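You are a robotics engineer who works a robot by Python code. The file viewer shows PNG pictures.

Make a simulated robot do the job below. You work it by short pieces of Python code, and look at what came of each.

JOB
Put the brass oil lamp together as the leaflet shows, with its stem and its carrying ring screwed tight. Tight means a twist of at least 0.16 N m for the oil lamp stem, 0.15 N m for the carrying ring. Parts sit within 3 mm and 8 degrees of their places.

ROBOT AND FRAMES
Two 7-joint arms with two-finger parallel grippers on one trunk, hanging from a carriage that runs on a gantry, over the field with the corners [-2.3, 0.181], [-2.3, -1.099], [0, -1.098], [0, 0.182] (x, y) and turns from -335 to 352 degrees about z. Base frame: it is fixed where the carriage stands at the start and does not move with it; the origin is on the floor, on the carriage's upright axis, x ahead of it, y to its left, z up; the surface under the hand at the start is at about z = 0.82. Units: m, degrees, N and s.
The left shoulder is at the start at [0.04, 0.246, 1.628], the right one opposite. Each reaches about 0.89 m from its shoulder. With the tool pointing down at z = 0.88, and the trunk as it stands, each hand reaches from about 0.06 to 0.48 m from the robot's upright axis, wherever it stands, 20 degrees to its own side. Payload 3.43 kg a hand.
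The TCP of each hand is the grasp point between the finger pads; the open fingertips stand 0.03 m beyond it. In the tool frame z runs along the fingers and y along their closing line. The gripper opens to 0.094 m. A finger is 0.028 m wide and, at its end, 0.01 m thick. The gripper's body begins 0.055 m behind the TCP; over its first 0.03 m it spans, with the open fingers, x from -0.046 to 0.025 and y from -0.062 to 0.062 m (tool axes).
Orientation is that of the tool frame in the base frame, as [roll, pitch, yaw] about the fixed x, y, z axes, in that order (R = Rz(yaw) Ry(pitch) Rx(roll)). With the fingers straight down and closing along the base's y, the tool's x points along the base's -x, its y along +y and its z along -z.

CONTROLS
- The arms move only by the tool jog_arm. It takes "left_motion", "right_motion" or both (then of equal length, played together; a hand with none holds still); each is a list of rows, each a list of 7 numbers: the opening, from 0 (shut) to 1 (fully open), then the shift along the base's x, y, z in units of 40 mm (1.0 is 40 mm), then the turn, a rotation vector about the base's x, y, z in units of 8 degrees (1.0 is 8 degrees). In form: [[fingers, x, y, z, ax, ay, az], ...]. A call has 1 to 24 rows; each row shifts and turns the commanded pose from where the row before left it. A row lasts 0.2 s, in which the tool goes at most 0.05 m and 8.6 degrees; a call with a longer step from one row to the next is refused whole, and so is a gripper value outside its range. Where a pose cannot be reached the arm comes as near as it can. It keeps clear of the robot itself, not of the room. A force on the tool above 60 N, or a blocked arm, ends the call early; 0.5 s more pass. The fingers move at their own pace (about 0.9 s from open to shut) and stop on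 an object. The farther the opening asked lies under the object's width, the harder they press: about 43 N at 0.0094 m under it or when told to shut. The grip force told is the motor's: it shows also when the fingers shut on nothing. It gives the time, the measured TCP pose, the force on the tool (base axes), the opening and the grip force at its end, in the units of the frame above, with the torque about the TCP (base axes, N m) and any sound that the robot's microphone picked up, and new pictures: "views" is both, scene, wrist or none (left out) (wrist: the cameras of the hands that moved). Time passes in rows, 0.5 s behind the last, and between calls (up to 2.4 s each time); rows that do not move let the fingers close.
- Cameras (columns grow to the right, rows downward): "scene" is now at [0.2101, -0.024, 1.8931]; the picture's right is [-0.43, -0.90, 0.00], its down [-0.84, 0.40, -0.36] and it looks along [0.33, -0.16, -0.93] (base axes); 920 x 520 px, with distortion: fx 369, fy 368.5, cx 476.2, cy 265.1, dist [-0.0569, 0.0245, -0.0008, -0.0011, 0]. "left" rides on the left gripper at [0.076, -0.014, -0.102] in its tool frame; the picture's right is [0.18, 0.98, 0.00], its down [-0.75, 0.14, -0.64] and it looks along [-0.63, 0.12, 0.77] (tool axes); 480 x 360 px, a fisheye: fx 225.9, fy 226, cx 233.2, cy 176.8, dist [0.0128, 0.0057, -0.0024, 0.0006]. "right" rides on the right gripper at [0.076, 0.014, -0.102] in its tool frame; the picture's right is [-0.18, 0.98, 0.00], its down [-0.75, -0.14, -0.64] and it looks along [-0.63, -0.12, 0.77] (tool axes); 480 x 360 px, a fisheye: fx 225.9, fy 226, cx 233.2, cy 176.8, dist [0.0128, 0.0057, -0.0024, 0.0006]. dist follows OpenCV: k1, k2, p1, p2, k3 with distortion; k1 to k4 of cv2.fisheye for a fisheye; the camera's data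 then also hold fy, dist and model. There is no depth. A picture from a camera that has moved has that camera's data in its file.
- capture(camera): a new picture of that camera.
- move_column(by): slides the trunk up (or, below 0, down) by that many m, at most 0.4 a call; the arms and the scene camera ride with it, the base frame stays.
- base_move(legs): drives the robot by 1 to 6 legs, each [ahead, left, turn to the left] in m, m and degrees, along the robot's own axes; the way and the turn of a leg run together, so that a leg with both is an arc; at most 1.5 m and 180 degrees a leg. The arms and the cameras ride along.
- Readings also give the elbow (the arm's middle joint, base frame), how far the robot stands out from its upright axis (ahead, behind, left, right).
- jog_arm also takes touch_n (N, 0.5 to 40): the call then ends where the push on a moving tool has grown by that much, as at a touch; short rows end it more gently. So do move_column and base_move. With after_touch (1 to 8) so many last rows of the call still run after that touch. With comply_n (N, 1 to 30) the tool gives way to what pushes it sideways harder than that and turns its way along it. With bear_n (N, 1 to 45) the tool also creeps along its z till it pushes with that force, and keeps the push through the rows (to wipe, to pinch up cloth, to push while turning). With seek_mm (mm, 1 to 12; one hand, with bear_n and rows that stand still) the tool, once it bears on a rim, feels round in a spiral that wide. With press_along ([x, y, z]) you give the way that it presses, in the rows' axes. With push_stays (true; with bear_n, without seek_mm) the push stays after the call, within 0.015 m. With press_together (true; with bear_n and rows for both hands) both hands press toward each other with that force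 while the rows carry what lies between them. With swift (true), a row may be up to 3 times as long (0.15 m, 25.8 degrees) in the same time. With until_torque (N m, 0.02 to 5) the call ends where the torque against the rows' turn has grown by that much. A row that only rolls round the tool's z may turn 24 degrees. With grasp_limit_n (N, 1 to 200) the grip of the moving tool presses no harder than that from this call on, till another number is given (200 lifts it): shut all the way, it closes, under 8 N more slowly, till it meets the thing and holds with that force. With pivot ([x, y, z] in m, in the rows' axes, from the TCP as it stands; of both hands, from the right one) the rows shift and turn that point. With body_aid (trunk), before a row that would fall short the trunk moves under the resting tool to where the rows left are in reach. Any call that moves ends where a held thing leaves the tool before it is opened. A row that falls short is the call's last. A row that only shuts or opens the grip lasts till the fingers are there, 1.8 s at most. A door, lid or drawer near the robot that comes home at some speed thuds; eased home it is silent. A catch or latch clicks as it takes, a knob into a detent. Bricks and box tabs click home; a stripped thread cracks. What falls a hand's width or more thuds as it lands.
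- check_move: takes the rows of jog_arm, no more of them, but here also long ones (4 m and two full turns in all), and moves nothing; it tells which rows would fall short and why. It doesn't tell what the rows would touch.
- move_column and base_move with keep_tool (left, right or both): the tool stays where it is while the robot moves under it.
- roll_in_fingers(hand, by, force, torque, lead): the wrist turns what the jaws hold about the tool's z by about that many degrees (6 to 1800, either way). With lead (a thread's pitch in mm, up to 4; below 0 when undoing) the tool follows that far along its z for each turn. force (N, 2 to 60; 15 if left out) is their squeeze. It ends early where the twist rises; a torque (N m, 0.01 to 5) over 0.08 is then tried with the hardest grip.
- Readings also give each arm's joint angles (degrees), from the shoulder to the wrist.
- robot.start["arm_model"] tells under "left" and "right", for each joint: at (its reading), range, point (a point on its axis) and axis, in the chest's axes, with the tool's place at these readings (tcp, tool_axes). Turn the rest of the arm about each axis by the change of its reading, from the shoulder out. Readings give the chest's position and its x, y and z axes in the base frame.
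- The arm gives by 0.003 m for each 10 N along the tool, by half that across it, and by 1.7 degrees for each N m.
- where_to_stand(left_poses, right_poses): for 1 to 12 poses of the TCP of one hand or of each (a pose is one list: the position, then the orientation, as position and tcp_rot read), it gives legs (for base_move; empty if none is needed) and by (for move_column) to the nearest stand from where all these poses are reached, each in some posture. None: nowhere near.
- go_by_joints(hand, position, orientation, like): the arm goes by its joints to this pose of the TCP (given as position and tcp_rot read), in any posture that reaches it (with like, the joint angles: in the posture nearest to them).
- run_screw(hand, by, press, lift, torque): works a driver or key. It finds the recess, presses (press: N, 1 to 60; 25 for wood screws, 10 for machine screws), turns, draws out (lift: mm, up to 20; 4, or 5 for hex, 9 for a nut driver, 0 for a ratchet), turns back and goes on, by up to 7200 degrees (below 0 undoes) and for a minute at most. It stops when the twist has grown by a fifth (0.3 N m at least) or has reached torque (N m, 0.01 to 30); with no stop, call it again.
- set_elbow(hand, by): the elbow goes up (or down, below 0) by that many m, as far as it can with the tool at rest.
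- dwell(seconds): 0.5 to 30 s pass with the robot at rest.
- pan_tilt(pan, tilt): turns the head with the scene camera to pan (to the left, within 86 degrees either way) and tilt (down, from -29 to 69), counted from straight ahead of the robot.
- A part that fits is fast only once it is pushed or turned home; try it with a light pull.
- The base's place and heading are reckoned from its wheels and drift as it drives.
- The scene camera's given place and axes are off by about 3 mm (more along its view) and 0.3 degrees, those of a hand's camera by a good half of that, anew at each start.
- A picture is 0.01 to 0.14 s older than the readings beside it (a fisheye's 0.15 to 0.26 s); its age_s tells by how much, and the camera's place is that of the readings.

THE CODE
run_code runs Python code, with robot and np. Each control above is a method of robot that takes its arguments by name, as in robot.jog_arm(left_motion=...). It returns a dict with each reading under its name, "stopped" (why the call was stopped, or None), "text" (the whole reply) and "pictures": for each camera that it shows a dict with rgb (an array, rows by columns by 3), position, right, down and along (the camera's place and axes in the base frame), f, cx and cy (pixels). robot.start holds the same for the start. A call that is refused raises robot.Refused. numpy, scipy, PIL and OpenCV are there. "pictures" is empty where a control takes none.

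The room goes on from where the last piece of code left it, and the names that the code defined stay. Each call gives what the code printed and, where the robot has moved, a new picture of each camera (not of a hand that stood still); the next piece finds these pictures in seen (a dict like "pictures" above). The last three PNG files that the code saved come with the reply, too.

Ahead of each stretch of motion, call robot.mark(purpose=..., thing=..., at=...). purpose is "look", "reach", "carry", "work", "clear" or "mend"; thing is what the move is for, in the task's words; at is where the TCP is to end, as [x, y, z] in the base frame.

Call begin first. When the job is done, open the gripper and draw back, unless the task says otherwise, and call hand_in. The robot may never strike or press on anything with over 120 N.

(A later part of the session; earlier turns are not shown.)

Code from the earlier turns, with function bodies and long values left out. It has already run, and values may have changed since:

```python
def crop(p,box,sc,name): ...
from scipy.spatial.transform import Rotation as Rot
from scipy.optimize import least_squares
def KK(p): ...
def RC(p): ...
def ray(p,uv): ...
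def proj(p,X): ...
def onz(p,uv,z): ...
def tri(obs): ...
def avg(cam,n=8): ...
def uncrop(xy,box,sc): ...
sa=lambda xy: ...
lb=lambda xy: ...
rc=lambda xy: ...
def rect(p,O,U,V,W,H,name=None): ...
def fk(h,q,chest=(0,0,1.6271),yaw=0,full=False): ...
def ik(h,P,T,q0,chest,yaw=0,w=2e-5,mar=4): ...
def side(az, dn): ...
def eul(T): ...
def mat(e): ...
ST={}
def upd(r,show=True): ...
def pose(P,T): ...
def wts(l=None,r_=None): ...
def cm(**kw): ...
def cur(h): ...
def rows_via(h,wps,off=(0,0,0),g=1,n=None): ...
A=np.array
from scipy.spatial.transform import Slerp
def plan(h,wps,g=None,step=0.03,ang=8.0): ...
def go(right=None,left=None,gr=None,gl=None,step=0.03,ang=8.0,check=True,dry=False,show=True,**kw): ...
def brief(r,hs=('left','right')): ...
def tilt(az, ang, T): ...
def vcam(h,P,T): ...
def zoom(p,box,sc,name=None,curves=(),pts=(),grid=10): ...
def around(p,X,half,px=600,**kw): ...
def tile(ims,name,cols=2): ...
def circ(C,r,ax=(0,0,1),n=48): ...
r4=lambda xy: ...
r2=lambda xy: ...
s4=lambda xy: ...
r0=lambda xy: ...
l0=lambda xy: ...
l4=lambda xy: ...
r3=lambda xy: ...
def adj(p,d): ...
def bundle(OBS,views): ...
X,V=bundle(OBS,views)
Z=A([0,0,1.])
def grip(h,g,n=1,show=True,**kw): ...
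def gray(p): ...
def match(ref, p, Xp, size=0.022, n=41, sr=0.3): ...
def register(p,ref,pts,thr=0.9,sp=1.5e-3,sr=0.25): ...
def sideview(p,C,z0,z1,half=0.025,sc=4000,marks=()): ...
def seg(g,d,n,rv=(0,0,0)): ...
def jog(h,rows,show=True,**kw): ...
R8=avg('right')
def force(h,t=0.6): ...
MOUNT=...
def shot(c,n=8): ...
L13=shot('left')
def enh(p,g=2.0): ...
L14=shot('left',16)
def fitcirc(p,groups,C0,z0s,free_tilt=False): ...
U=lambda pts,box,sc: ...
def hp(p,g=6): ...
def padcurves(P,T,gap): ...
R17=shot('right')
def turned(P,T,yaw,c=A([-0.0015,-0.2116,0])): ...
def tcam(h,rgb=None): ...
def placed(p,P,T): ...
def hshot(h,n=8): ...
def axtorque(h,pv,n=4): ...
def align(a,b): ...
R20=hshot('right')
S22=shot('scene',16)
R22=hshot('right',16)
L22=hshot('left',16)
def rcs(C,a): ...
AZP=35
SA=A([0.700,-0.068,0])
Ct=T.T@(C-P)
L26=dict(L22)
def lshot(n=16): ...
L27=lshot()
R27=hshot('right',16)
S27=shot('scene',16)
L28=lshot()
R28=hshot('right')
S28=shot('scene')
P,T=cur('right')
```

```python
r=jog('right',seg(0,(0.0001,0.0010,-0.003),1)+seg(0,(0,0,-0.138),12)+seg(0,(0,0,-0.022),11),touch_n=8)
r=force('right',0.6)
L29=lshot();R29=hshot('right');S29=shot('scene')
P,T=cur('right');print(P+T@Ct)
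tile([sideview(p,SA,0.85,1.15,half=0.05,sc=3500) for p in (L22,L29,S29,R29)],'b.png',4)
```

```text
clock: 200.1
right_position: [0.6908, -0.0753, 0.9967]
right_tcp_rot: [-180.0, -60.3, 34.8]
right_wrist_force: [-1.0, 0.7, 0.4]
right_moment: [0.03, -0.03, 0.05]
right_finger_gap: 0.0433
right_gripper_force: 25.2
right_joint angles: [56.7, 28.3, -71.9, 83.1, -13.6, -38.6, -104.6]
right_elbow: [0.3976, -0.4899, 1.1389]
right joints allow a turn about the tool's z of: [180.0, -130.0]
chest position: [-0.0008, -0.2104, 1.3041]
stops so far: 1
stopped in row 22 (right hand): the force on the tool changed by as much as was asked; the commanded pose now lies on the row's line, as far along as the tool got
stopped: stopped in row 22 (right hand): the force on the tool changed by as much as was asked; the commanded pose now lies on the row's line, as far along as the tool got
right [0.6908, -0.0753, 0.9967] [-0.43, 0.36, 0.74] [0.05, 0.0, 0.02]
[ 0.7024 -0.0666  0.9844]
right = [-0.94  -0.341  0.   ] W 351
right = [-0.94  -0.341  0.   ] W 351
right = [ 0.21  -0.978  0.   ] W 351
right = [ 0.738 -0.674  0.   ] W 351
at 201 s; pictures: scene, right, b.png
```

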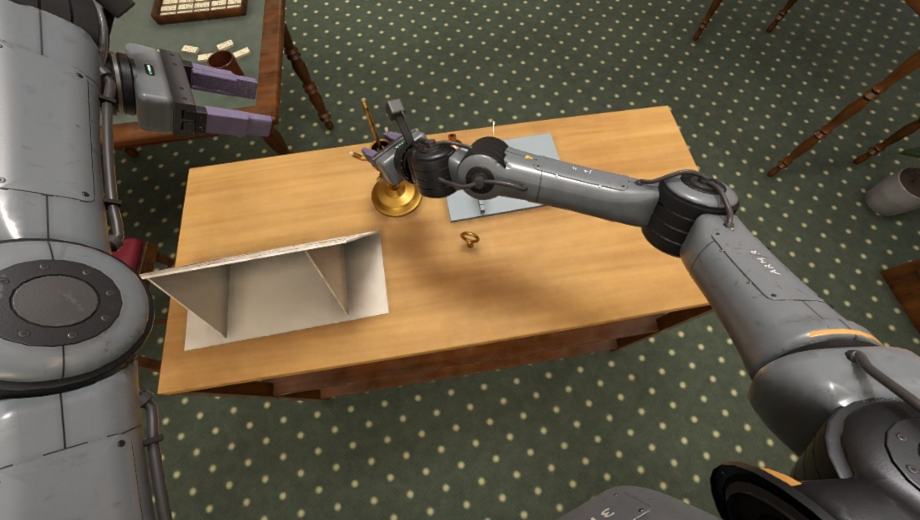

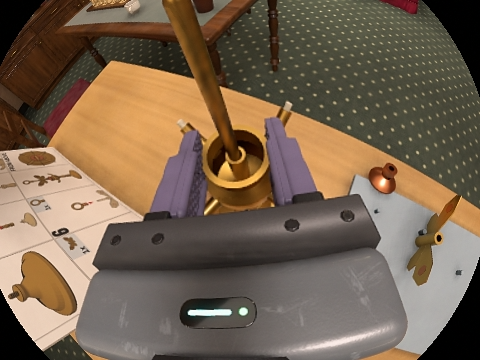

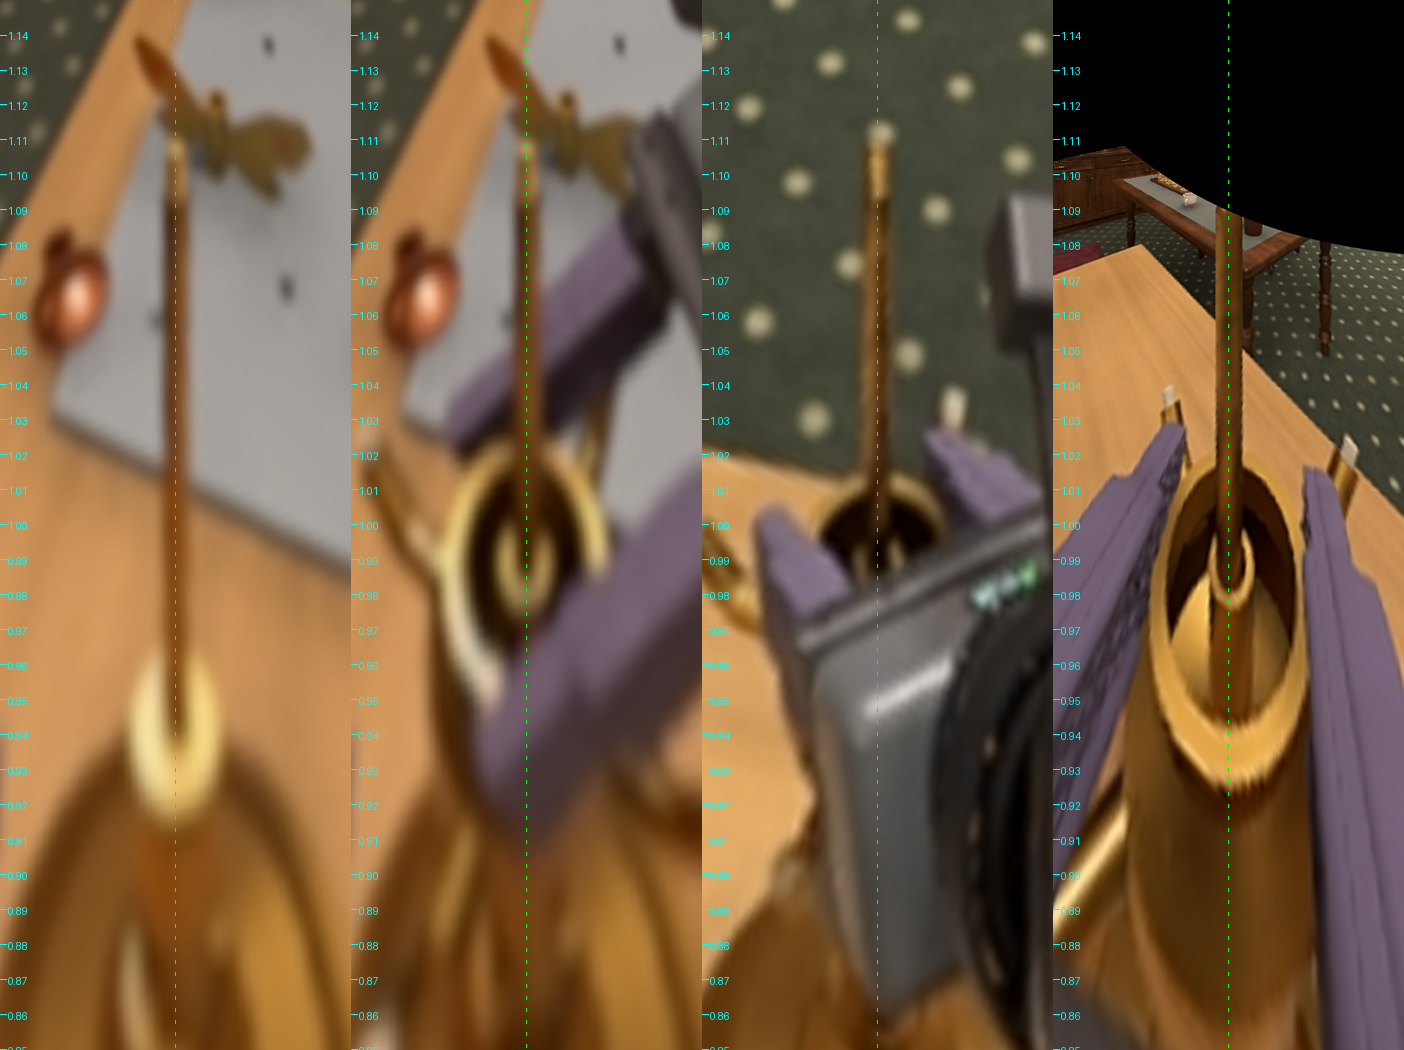

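```python
LC=X['lid']-0.015*Z
LV=dict(R29=R29,R20=R20,R17=R17,S22=S22,L14=L14,R8=adj(R8,MOUNT['right']))
HV=dict(R29=22,R20=30,R17=30,S22=15,L14=20,R8=28)
ims=[]
for k in ('R29','R20','R17','S22','R8'): ims.append(around(enh(LV[k],1.5),LC,HV[k],px=480))
ims.append(around(enh(L13,1.5),LC,20,px=480))
tile(ims,'a.png',3)
```

```text
box [366, 150, 410, 194] sc 10.909090909090908
box [410, 145, 470, 205] sc 8.0
box [413, 122, 473, 182] sc 8.0
box [437, 124, 467, 154] sc 16.0
box [394, 202, 450, 258] sc 8.571428571428571
box [330, 13, 370, 53] sc 12.0
at 201 s; pictures: a.png
```

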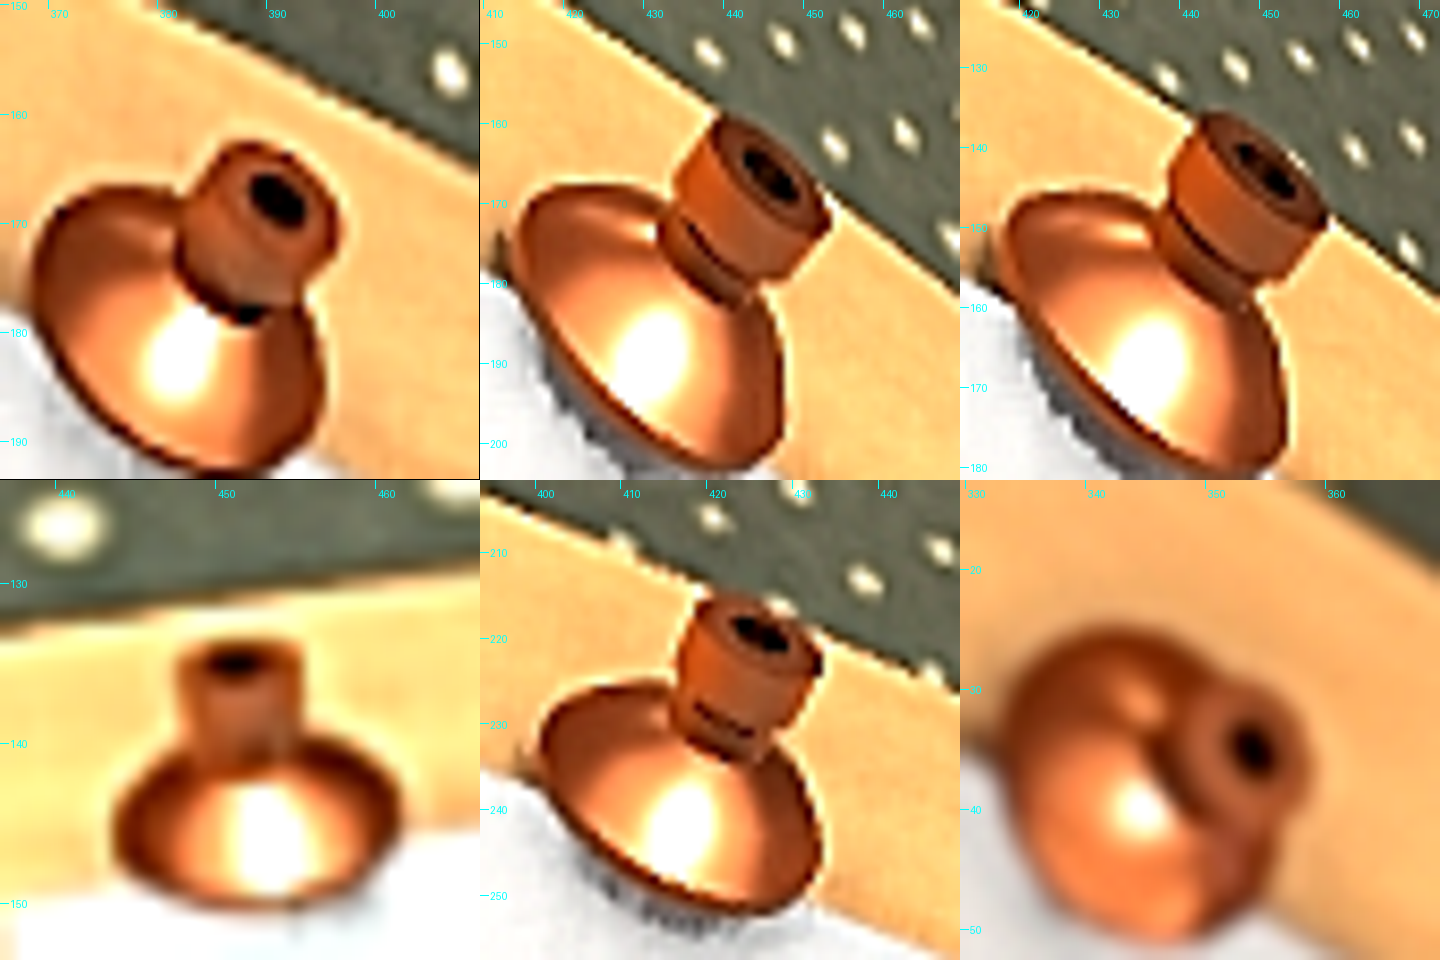

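```python
lobs=[(R29,(366,150),10.909,(278,200),[(140,185),(85,193),(45,230),(31,285),(42,345),(80,410),(140,458),(210,477),(280,468),(315,435),(326,380)]),
(R20,(410,145),8,(290,176),[(60,195),(37,235),(40,285),(70,350),(125,415),(185,460),(245,472),(288,458),(303,425)]),
(R17,(413,122),8,(305,172),[(65,200),(42,238),(50,290),(85,360),(140,420),(200,463),(310,465),(327,430)]),
(S22,(437,124),16,(235,183),[(140,295),(112,345),(135,395),(190,423),(260,432),(330,415),(385,378),(402,328),(380,283)]),
(LV['R8'],(394,202),8.571,(281,154),[(85,225),(60,260),(68,310),(110,365),(175,412),(250,436),(305,425),(340,390)]),
(L13,(330,13),12,(292,268),[(220,165),(150,143),(85,170),(42,240),(45,320),(80,400),(140,450),(210,462),(275,430),(315,370)])]
def fitlid(lobs,sig):
    def f(x):
        C=x[:3];a=A([x[3],x[4],1]);a/=np.linalg.norm(a);res=[]
        for i,(p,box,sc,h,rim) in enumerate(lobs):
            o=x[7+2*i:9+2*i];res+=list(o/sig[i]);res+=list((proj(p,C)+o-uncrop(h,box,sc))/0.3)
            c=proj(p,circ(C-x[6]*a,x[5],a,200))+o;cen=c.mean(0)
            for q in U(rim,box,sc):
                j=np.argmin(np.linalg.norm(c[:-1]-q,axis=1));t=c[j+1]-c[j-1 if j else -2];n=A([t[1],-t[0]])/np.linalg.norm(t);res.append((q-c[j])@n/0.4)
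        return res
    r=least_squares(f,np.r_[X['lid'],0.15,0,0.023,0.028,np.zeros(2*len(lobs))],x_scale=np.r_[[1e-3]*3,.02,.02,1e-3,1e-3,np.ones(2*len(lobs))],loss='soft_l1')
    a=A([r.x[3],r.x[4],1]);a/=np.linalg.norm(a);print(r.x[:7],r.x[7:].round(1),np.std(r.fun),np.degrees(np.arccos(a[2])));return r.x[:3],a,r.x[5],r.x[6]
LT,la,lr,lh=fitlid(lobs,[1,1.5,1.5,1,1.5,1.5])
Al=align(Z,la)
def hull(P,T,gap):
    pts=[(x,y,z) for x in(-.046,.025) for y in(-.062,.062) for z in(-.055,-.085)]+[(x,y*(gap/2+.01),.03) for x in(-.014,.014) for y in(-1,1)]
    return P+A(pts)@T.T
Tl=Al@side(-3,27);Pl_=LT-0.002*la-0.019*Tl[:,2];print(Pl_,hull(Pl_,Tl,0.035))
P,T=cur('right');Ppre=Pl_-0.05*Tl[:,2]+0.008*Z
wl=[(P,None),(P-0.055*T[:,2]+0.005*Z,None,0.018),((0.69,-0.205,1.0),side(5,34),0.027),(Ppre,Tl,0.025)]
go(right=wl+[(Pl_,Tl)],gr=0.68,dry=True)
```

```text
[ 0.8232 -0.2149  0.8551  0.2663  0.0361  0.0227  0.0272] [-0.6 -0.1 -0.6 -0.   0.   0.2  0.5 -0.3  0.5 -1.5  0.4  0.9] 0.6307461461682914 15.043478796252051
[ 0.8086 -0.2138  0.8659] [[ 0.7399 -0.1485  0.8652]
 [ 0.7176 -0.1465  0.8852]
 [ 0.7341 -0.2722  0.8712]
 [ 0.7119 -0.2702  0.8912]
 [ 0.7872 -0.1481  0.9181]
 [ 0.7649 -0.1461  0.9381]
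 [ 0.7815 -0.2718  0.9241]
 [ 0.7592 -0.2698  0.9441]
 [ 0.8228 -0.1884  0.8341]
 [ 0.8203 -0.2433  0.8368]
 [ 0.8415 -0.1882  0.855 ]
 [ 0.839  -0.2431  0.8576]]
17 rows: every row is in reach
at 201 s; pictures: scene
```

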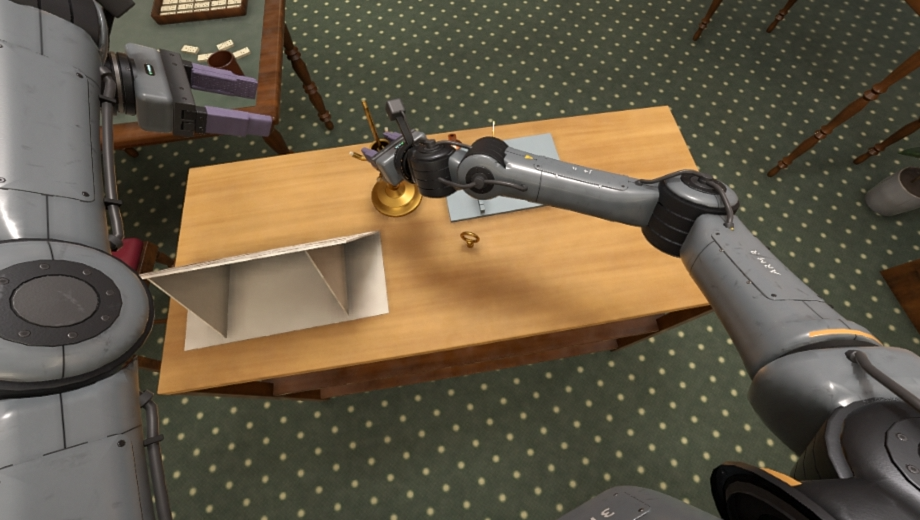

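```python
def boxes(gap): return [((-.046,-.062,-.085),(.025,.062,-.055)),((-.046,-.048,-.25),(.045,.048,-.085)),((.05,-.01,-.135),(.105,.04,-.08)),((-.014,gap/2,-.055),(.014,gap/2+.018,.005)),((-.014,-gap/2-.018,-.055),(.014,-gap/2,.005)),((-.014,gap/2,0),(.014,gap/2+.01,.03)),((-.014,-gap/2-.01,0),(.014,-gap/2,.03))]
def clear(h,wps,obst,gaps):
    P,T=cur(h);out={k:(9,None) for k in obst}
    for i,w in enumerate(wps):
        Q=A(w[0],float);U_=T if w[1] is None else w[1];sl=Slerp([0,1],Rot.from_matrix([T,U_]))
        for t in np.linspace(0,1,15):
            p=P+(Q-P)*t;R_=sl(t).as_matrix()
            for k,pts in obst.items():
                l=(pts-p)@R_
                for j,(lo,hi) in enumerate(boxes(gaps[i])):
                    d=np.linalg.norm(np.maximum(0,np.maximum(A(lo)-l,l-A(hi))),axis=1).min()
                    if d<out[k][0]: out[k]=(round(float(d),4),(i,round(float(t),2),j))
        P,T=Q,U_
    print(out)
hd=lambda az:A([np.cos(np.radians(az)),np.sin(np.radians(az)),0])
OB={'spouts':A([SA+hd(AZP+45+90*k)*r_+z*Z for k in range(4) for r_,z in((.03,.955),(.042,.959),(.053,.966),(.064,.975))]),
'stem':A([SA+z*Z for z in np.linspace(.87,1.108,25)]),
'bfly':A([A([.76,-.305,0])+hd(-11)*u+z*Z for u in np.linspace(-.066,.066,13) for z in(.84,.86,.885)]),
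'ring':A([[.55,-.218,.878]])}
Tl=Al@side(2,27);Pl_=LT+0.003*la-0.019*Tl[:,2];Ppre=Pl_-0.045*Tl[:,2]+0.006*Z
wl=[(P,None),(P-0.055*T[:,2]+0.007*Z,None,0.018),((0.68,-0.22,1.025),side(8,34),0.027,0.38),(Ppre,Tl,0.025)]
clear('right',wl+[(Pl_,Tl)],OB,[.064,.064,.064,.036,.036])
robot.mark(purpose='clear',thing='oil reservoir',at=A(wl[1][0]).round(4).tolist())
grip('right',0.68,show=False)
robot.mark(purpose='reach',thing='reservoir lid',at=Pl_.round(4).tolist())
r=go(right=wl[1:],gr=0.68)
force('right',0.8)
R30=hshot('right',16);L30=lshot();S30=shot('scene',16)
def lcs(C,a): return [circ(C+h*a,r_,a) for r_,h in((.0085,0),(.0085,-.011),(lr,-lh))]
tile([around(enh(R30,1.4),LT-0.015*la,40,px=720,curves=c) for c in ((),lcs(LT,la))],'a.png')
tile([sideview(p,SA,0.80,1.12,half=0.08,sc=3000) for p in (L30,S30)],'b.png',4)
```

```text
{'spouts': (0.0214, (1, 0.0, 3)), 'stem': (0.0313, (1, 0.43, 6)), 'bfly': (0.0187, (4, 1.0, 0)), 'ring': (0.1222, (4, 1.0, 1))}
clock: 205.2
right_position: [0.7762, -0.2175, 0.9073]
right_tcp_rot: [177.2, -47.9, 4.2]
right_wrist_force: [0.3, -0.3, 0.3]
right_moment: [0.0, 0.02, 0.03]
right_finger_gap: 0.0354
right_gripper_force: 0.0
right_joint angles: [55.4, 24.0, -67.0, 60.5, -19.7, -50.6, -91.1]
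right_elbow: [0.395, -0.4701, 1.1295]
right joints allow a turn about the tool's z of: [220.0, -160.0]
chest position: [-0.0009, -0.2105, 1.3041]
stops so far: 1
stopped: None
right [0.7761, -0.2178, 0.9074] [0.06, 0.01, -0.2] [-0.01, 0.01, 0.03]
box [195, 94, 275, 174] sc 9.0
box [195, 94, 275, 174] sc 9.0
right = [-0.94  -0.341  0.   ] W 481
right = [ 0.21  -0.978  0.   ] W 481
at 206 s; pictures: scene, right, a.png, b.png
```

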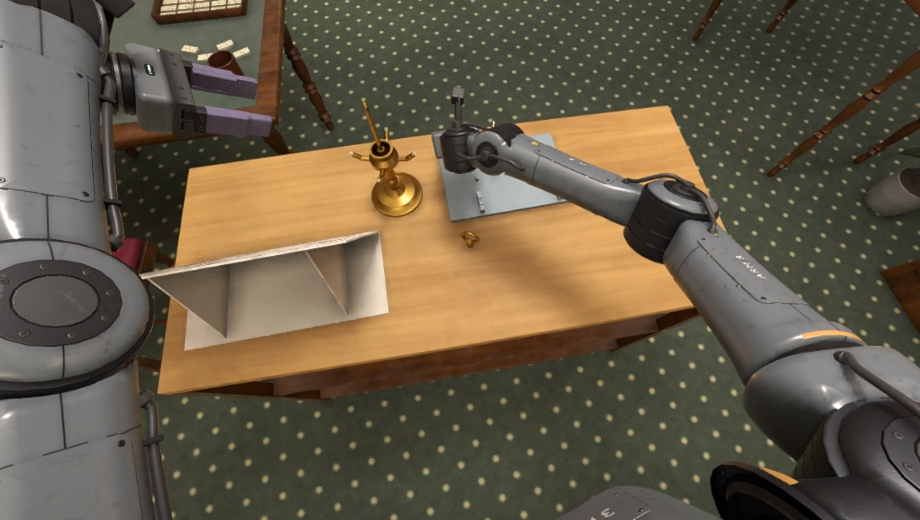

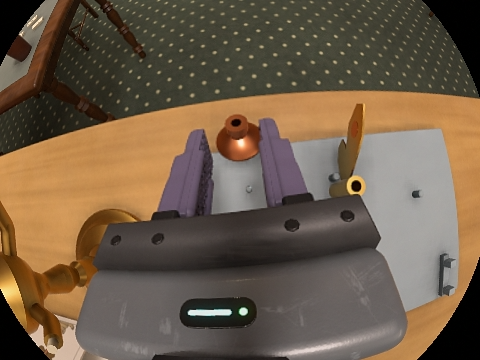

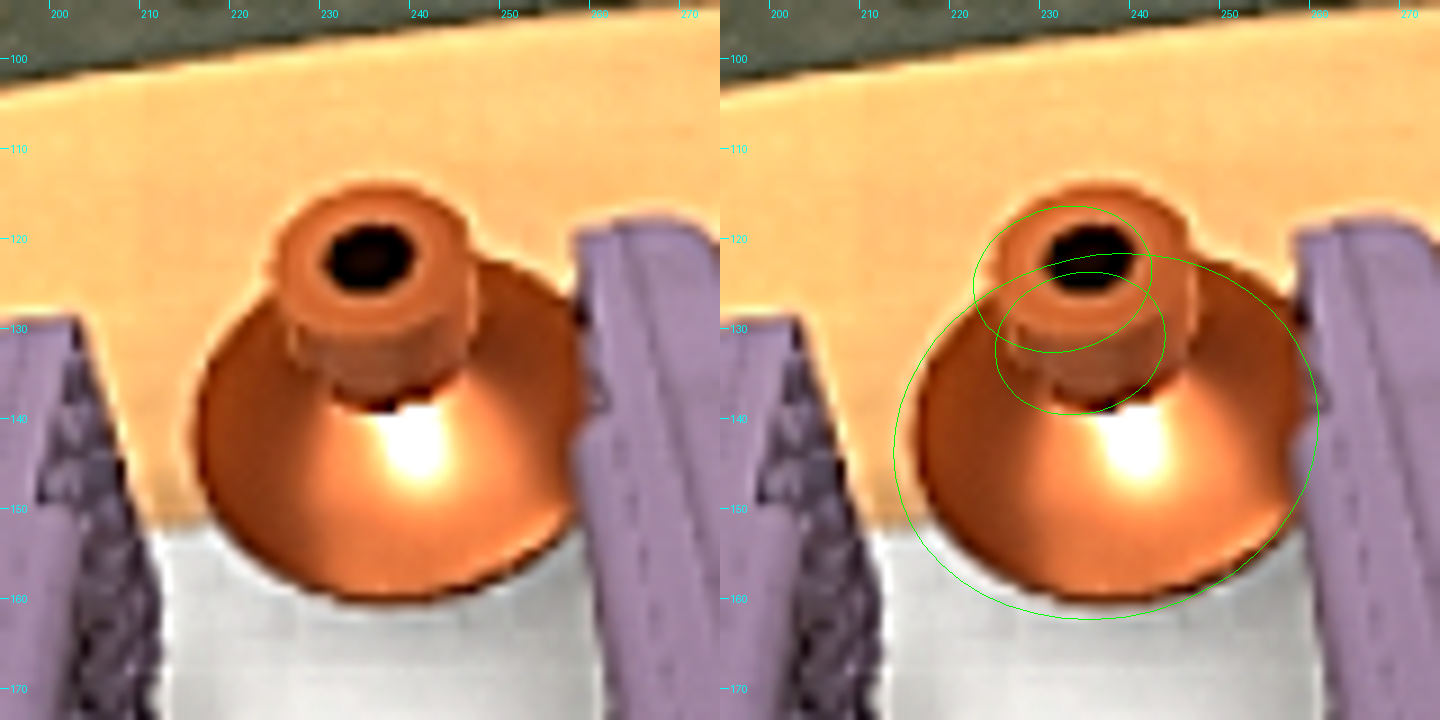

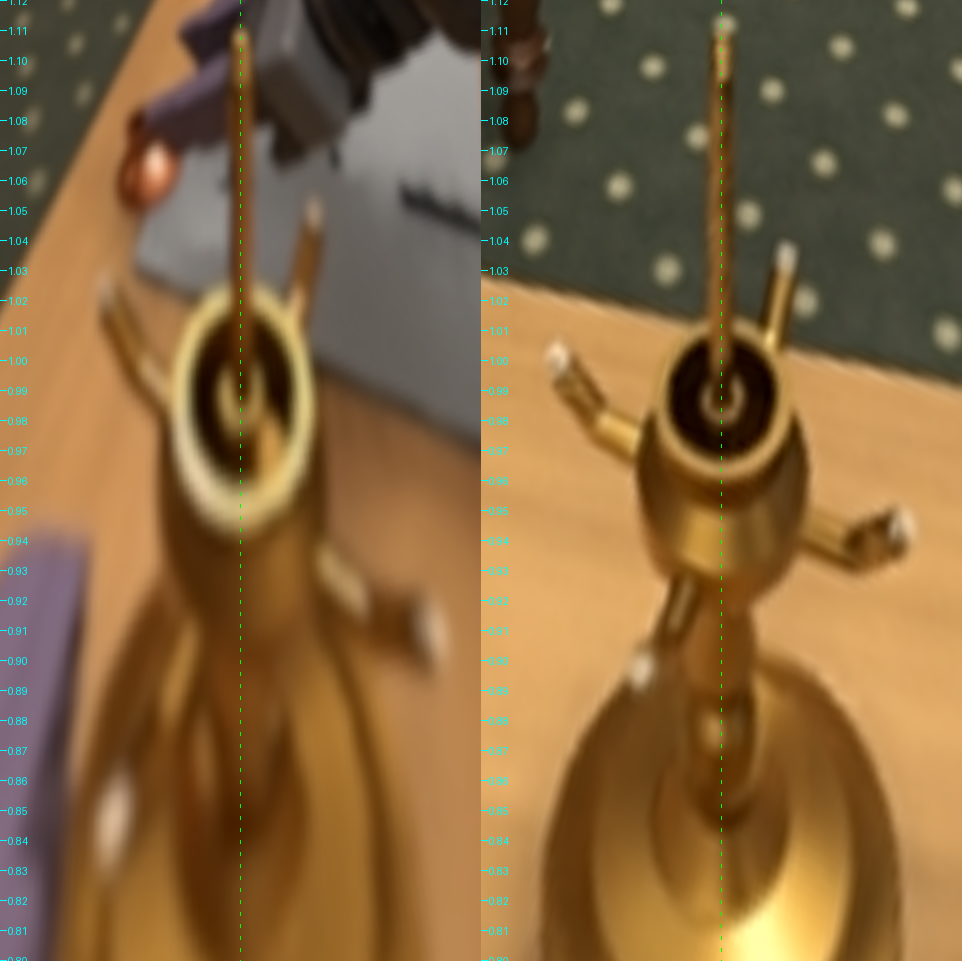

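```python
lobs2=lobs+[(R30,(195,94),9,(369,259),[(265,295),(215,355),(195,425),(205,495),(250,558),(320,597),(390,606),(470,593),(540,555),(575,515),(545,285),(490,259)])]
LT,la,lr,lh=fitlid(lobs2,[1,2,2,1,2,2,0.3])
Al=align(Z,la);Tl=Al@side(2,27);Pl_=LT+0.0025*la-0.019*Tl[:,2]
robot.mark(purpose='reach',thing='reservoir lid',at=Pl_.round(4).tolist())
r=go(right=[(Pl_,Tl,0.009)],gr=0.36)
force('right',0.6)
R31=hshot('right',16);L31=lshot()
P,T=cur('right');print(T.T@(LT-P))
tile([around(enh(R31,1.4),LT-0.015*la,50,px=700,curves=c) for c in ((),lcs(LT,la))],'a.png')
around(L31,LT,25,name='b.png',curves=lcs(LT,la));
```

```text
[ 0.826  -0.217   0.8517  0.2812  0.0295  0.023   0.0277] [-1.  -0.1 -0.6 -0.9  0.2 -0.8 -0.2 -0.4 -0.  -2.3 -0.2  1.8  0.1  0. ] 0.6731129885031556 15.786854521239569
clock: 207.8
right_position: [0.8132, -0.2159, 0.8676]
right_tcp_rot: [178.9, -47.5, 2.8]
right_wrist_force: [0.7, 0.1, 0.5]
right_moment: [0.01, 0.02, 0.03]
right_finger_gap: 0.0354
right_gripper_force: 0.0
right_joint angles: [58.1, 14.2, -69.3, 37.2, -14.9, -37.3, -95.1]
right_elbow: [0.3991, -0.4089, 1.1344]
right joints allow a turn about the tool's z of: [360.0, -150.0]
chest position: [-0.0008, -0.2104, 1.3041]
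stops so far: 1
stopped: None
right [0.813, -0.2162, 0.8673] [0.14, -0.03, -0.04] [-0.01, -0.01, -0.03]
[-0.0027  0.001   0.0202]
box [190, 112, 290, 212] sc 7.0
box [190, 112, 290, 212] sc 7.0
box [167, 41, 217, 91] sc 12.0
at 208 s; pictures: scene, right, a.png, b.png
```

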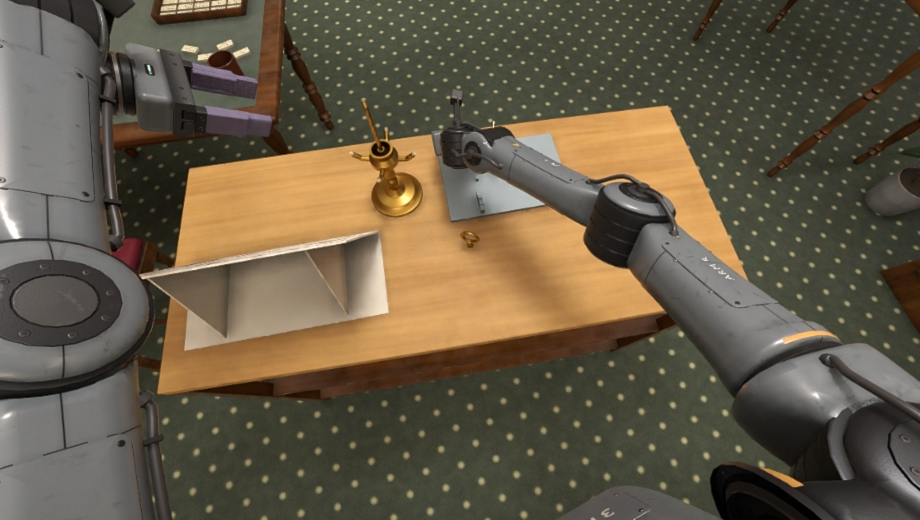

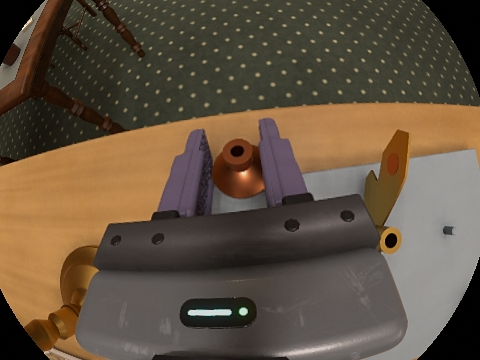

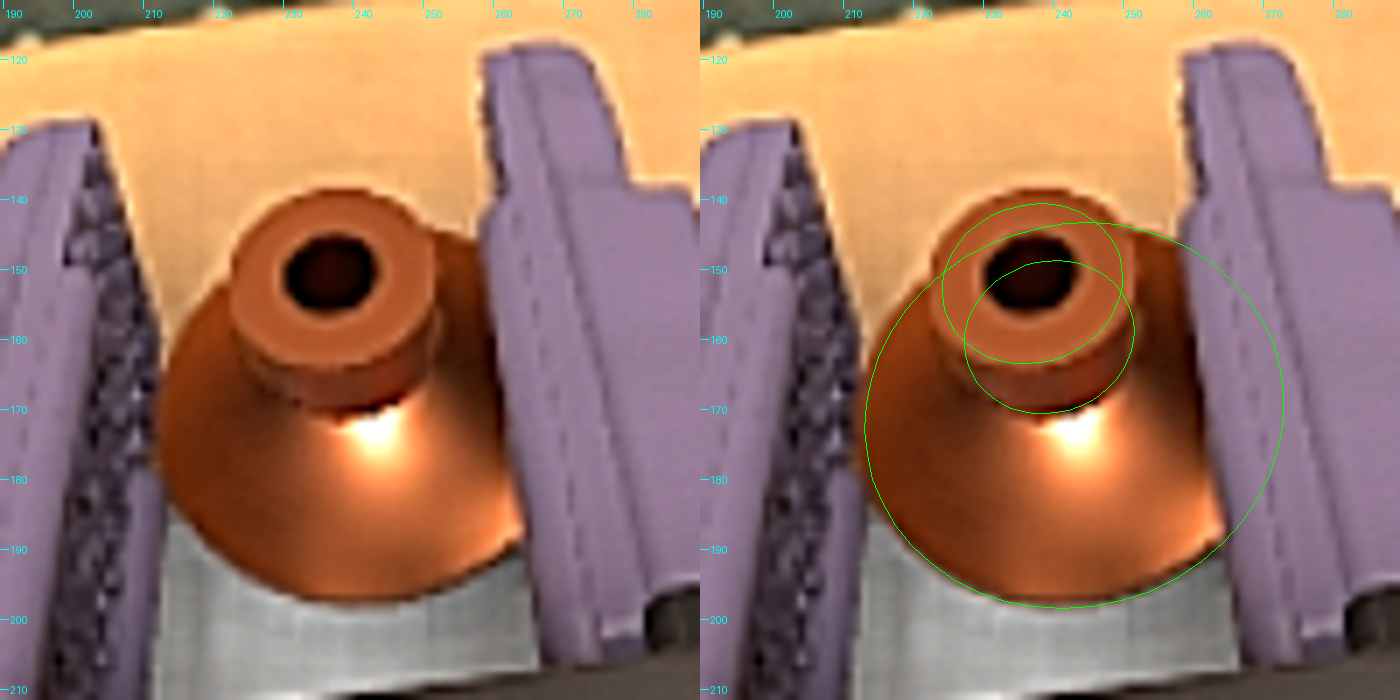

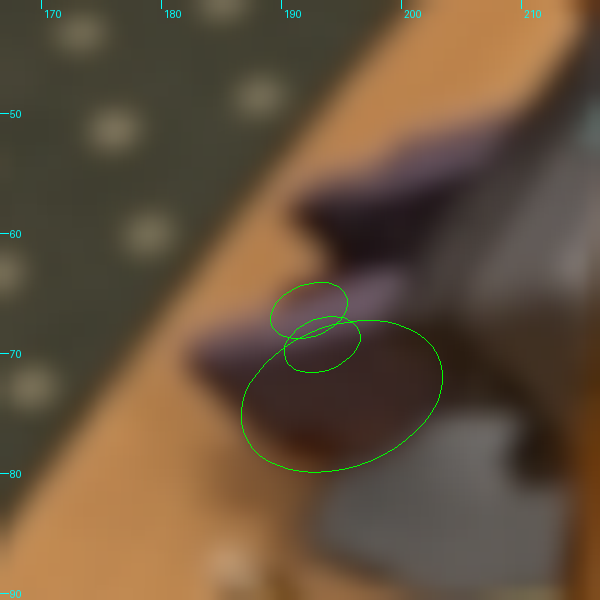

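```python
r=jog('right',seg(0,0.0008*T[:,1],1)+seg(0,(0,0,0),1),grasp_limit_n=22)
assert 0.014<ST['right_finger_gap']<0.022
P,T=cur('right');Ct=A([-0.0025,0,0.0205]);at=Tl.T@la
Tp=side(AZP,27);print(Tp@at)
RA=A([0.7015,-0.0674,0])
Ph=RA+1.155*Z-Tp@Ct
wl=[(P+0.03*Z,None,0.012),((0.805,-0.21,1.04),None,0.032),((0.765,-0.16,1.16),side(15,33),0.032),(Ph,Tp,0.018)]
clear('right',wl,OB,[.02]*4)
robot.mark(purpose='carry',thing='reservoir lid',at=(RA+1.014*Z-Tp@Ct).round(4).tolist())
r=go(right=wl)
force('right',0.9)
R32=hshot('right',16);L32=lshot();S32=shot('scene',16)
P,T=cur('right');print(P+T@Ct,T@at)
tile([around(enh(R32,1.4),P+T@Ct-0.015*Z,50,px=600,curves=c) for c in ((),lcs(P+T@Ct,T@at))],'a.png')
tile([sideview(p,SA,0.98,1.19,half=0.035,sc=5000) for p in (L32,S32,R32)],'b.png',4)
```

```text
clock: 209.9
right_position: [0.813, -0.217, 0.867]
right_tcp_rot: [178.8, -47.5, 2.8]
right_wrist_force: [-0.2, 0.8, 0.2]
right_moment: [0.01, 0.04, 0.0]
right_finger_gap: 0.0186
right_gripper_force: 21.0
right_joint angles: [58.0, 14.5, -69.3, 37.6, -14.9, -37.5, -95.1]
right_elbow: [0.3994, -0.4082, 1.1335]
right joints allow a turn about the tool's z of: [360.0, -150.0]
chest position: [-0.0008, -0.2105, 1.3041]
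stops so far: 1
stopped: None
[ 0. -0.  1.]
{'spouts': (0.035, (1, 0.43, 0)), 'stem': (0.0321, (3, 0.86, 6)), 'bfly': (0.0168, (0, 0.0, 0)), 'ring': (0.1234, (0, 0.0, 1))}
clock: 214.5
right_position: [0.6877, -0.0777, 1.1666]
right_tcp_rot: [179.7, -62.8, 35.4]
right_wrist_force: [-0.8, -0.7, -1.0]
right_moment: [0.0, 0.05, -0.01]
right_finger_gap: 0.0185
right_gripper_force: 21.0
right_joint angles: [62.8, 27.7, -53.3, 92.8, -40.4, -47.9, -94.7]
right_elbow: [0.4163, -0.4869, 1.177]
right joints allow a turn about the tool's z of: [190.0, -140.0]
chest position: [-0.0008, -0.2105, 1.3038]
stops so far: 1
stopped: None
right [0.6879, -0.078, 1.1666] [0.09, -0.17, -0.69] [-0.03, 0.01, 0.01]
[ 0.7019 -0.0682  1.155 ] [0.0015 0.004  1.    ]
box [189, 112, 289, 212] sc 6.0
box [189, 112, 289, 212] sc 6.0
right = [-0.94  -0.341  0.   ] W 351
right = [ 0.21  -0.978  0.   ] W 351
right = [ 0.724 -0.689  0.   ] W 351
at 215 s; pictures: scene, right, a.png, b.png
```

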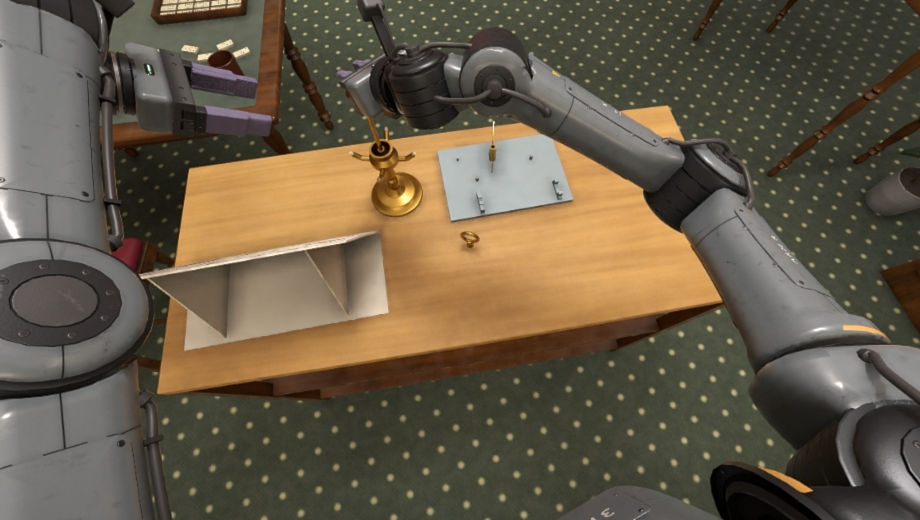

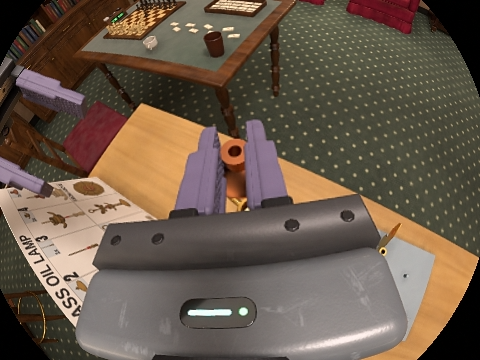

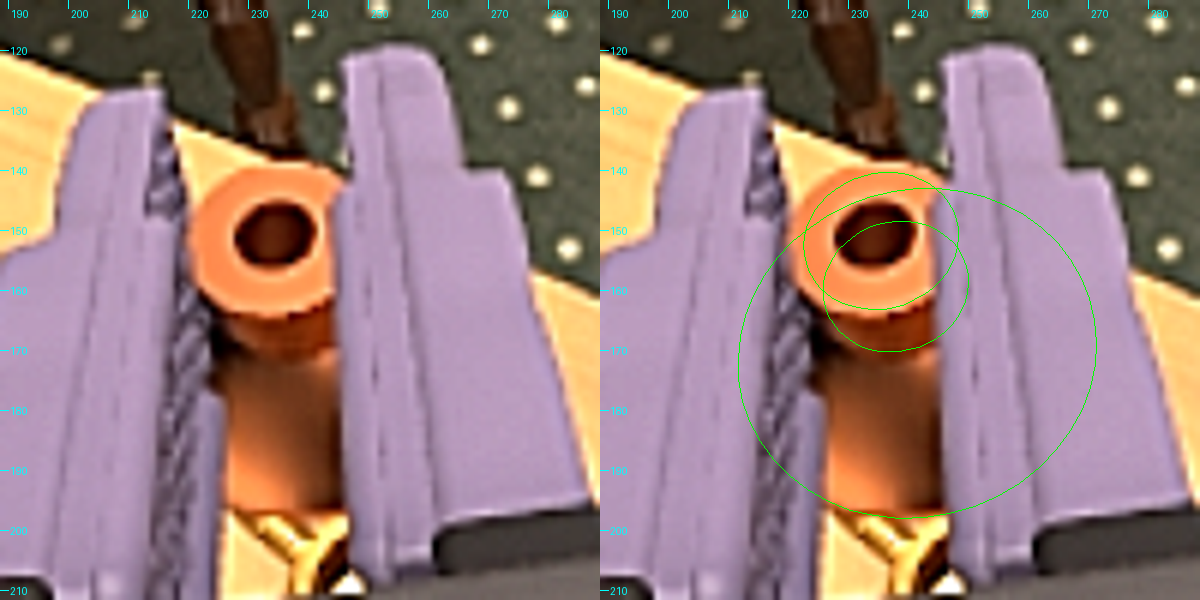

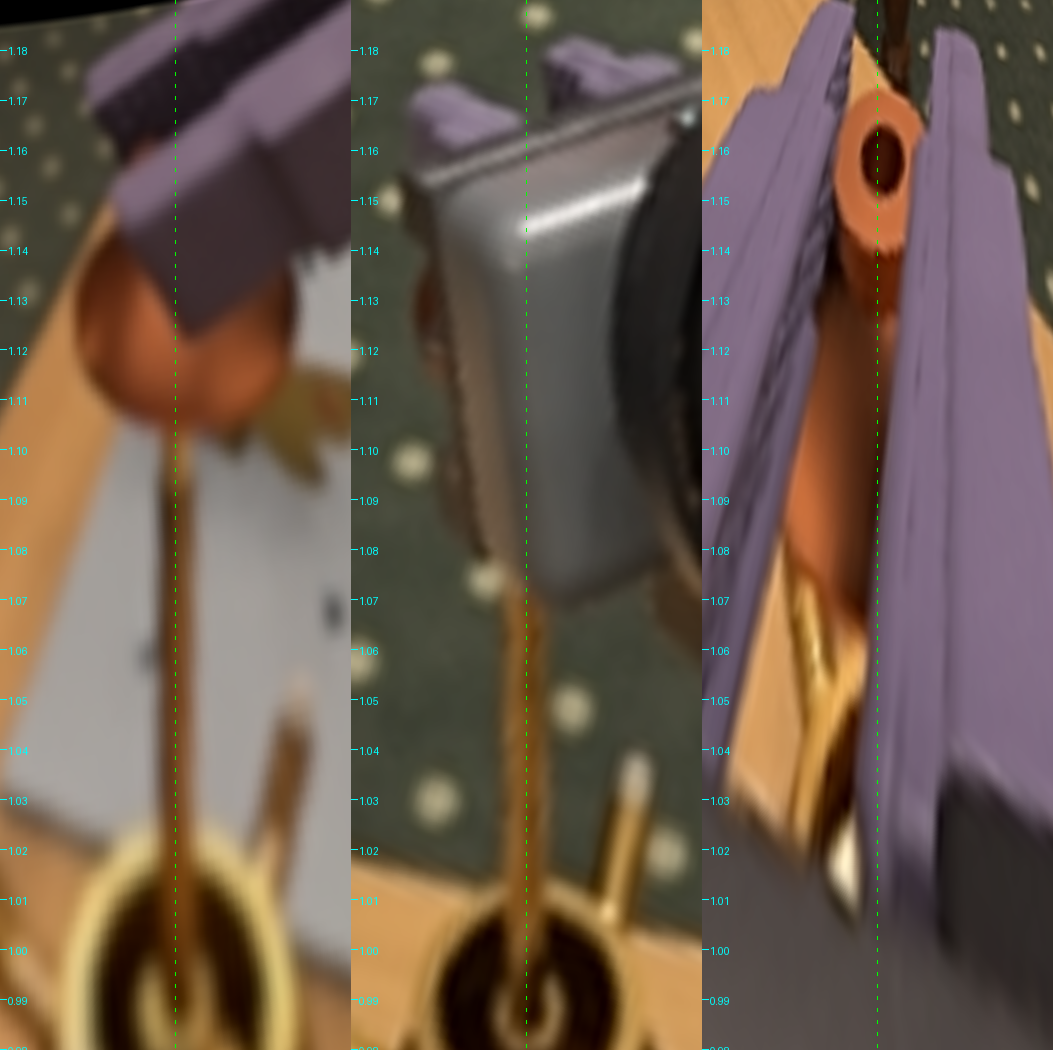

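```python
r=jog('right',seg(0,(0.0015,0.0010,-0.006),3)+seg(0,(0,0,-0.045),18),touch_n=5)
r=force('right',0.6)
L33=lshot();R33=hshot('right');S33=shot('scene')
P,T=cur('right');print(P+T@Ct)
tile([sideview(p,SA,0.98,1.19,half=0.035,sc=5000) for p in (L33,S33,R33)],'b.png',4)
```

```text
clock: 219.9
right_position: [0.688, -0.0763, 1.1143]
right_tcp_rot: [179.7, -62.8, 35.3]
right_wrist_force: [-0.2, -0.4, 0.1]
right_moment: [-0.01, -0.02, 0.01]
right_finger_gap: 0.0185
right_gripper_force: 21.0
right_joint angles: [59.8, 29.0, -59.0, 91.7, -29.6, -45.9, -99.9]
right_elbow: [0.406, -0.4926, 1.1631]
right joints allow a turn about the tool's z of: [170.0, -140.0]
chest position: [-0.001, -0.2106, 1.3038]
stops so far: 1
stopped: None
right [0.688, -0.0763, 1.1142] [0.19, -0.8, -1.02] [-0.01, 0.03, -0.03]
[ 0.702  -0.0665  1.1026]
right = [-0.94  -0.341  0.   ] W 351
right = [ 0.21  -0.978  0.   ] W 351
right = [ 0.714 -0.7    0.   ] W 351
at 221 s; pictures: scene, right, b.png
```

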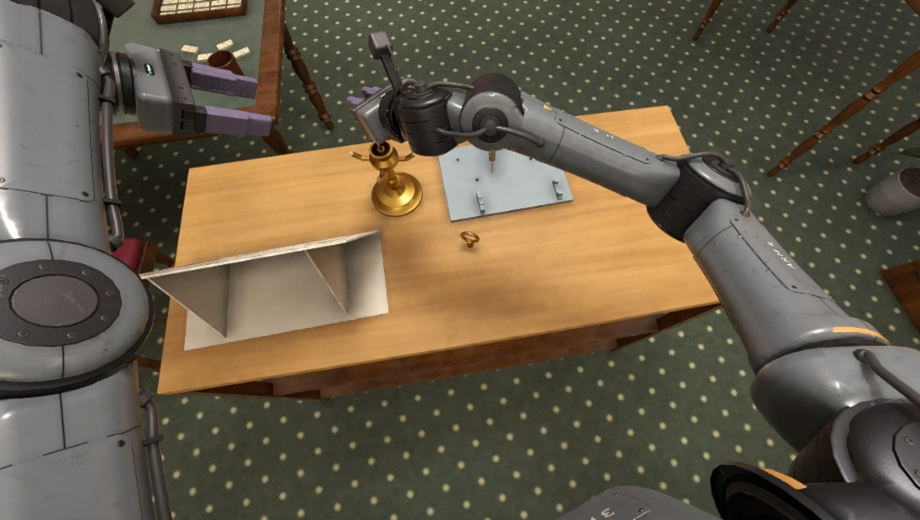

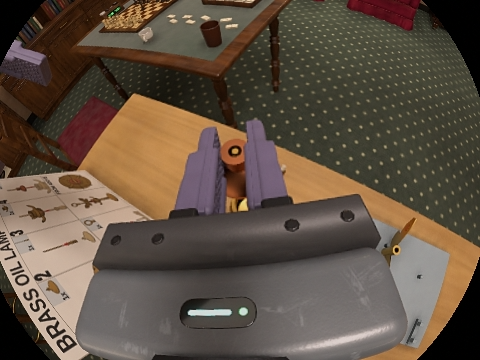

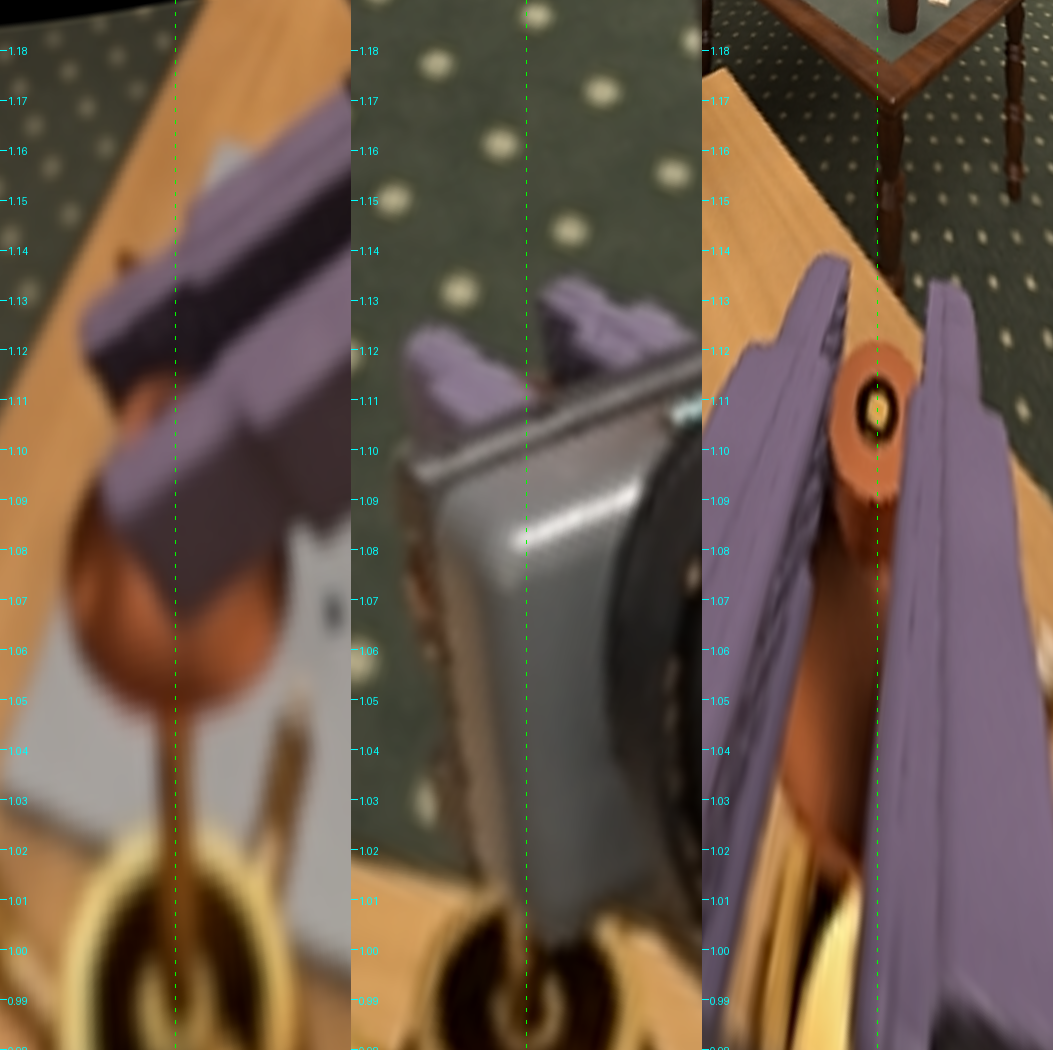

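```python
r=jog('right',seg(0,(0,-0.0002,-0.078),8)+seg(0,(0,0,-0.022),11),touch_n=7)
r=force('right',0.6)
L34=lshot();R34=hshot('right',16);S34=shot('scene',16)
P,T=cur('right');print(P+T@Ct)
tile([sideview(p,SA,0.92,1.12,half=0.035,sc=4500) for p in (L34,S34,R34)],'b.png',4)
BC=X['bfly']-0.02*Z
BV=[(R22,55),(R30,62),(V['R4'],70),(L13,38),(R34,50),(S22,30)]
tile([around(enh(p,1.4),BC,h,px=560) for p,h in BV],'a.png',3)
```

```text
clock: 225.9
right_position: [0.6873, -0.0772, 1.026]
right_tcp_rot: [179.7, -63.4, 35.2]
right_wrist_force: [-0.6, 0.0, 0.8]
right_moment: [0.02, -0.01, 0.02]
right_finger_gap: 0.0185
right_gripper_force: 20.4
right_joint angles: [54.5, 29.2, -67.4, 87.1, -11.9, -40.6, -108.8]
right_elbow: [0.394, -0.5014, 1.1328]
right joints allow a turn about the tool's z of: [170.0, -130.0]
chest position: [-0.0008, -0.2116, 1.3024]
stops so far: 1
stopped in row 17 (right hand): the force on the tool changed by as much as was asked; the commanded pose now lies on the row's line, as far along as the tool got
stopped: stopped in row 17 (right hand): the force on the tool changed by as much as was asked; the commanded pose now lies on the row's line, as far along as the tool got
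right [0.6875, -0.0773, 1.0265] [-0.3, -0.29, 0.38] [0.02, -0.03, 0.0]
[ 0.7015 -0.0675  1.0149]
right = [-0.94  -0.341  0.   ] W 316
right = [ 0.21  -0.978  0.   ] W 316
right = [ 0.717 -0.697  0.   ] W 316
box [56, 85, 166, 195] sc 5.090909090909091
box [285, 126, 409, 250] sc 4.516129032258065
box [256, -30, 396, 110] sc 4.0
box [338, 55, 414, 131] sc 7.368421052631579
box [371, 194, 471, 294] sc 5.6
box [462, 122, 522, 182] sc 9.333333333333334
at 227 s; pictures: scene, right, b.png, a.png
```

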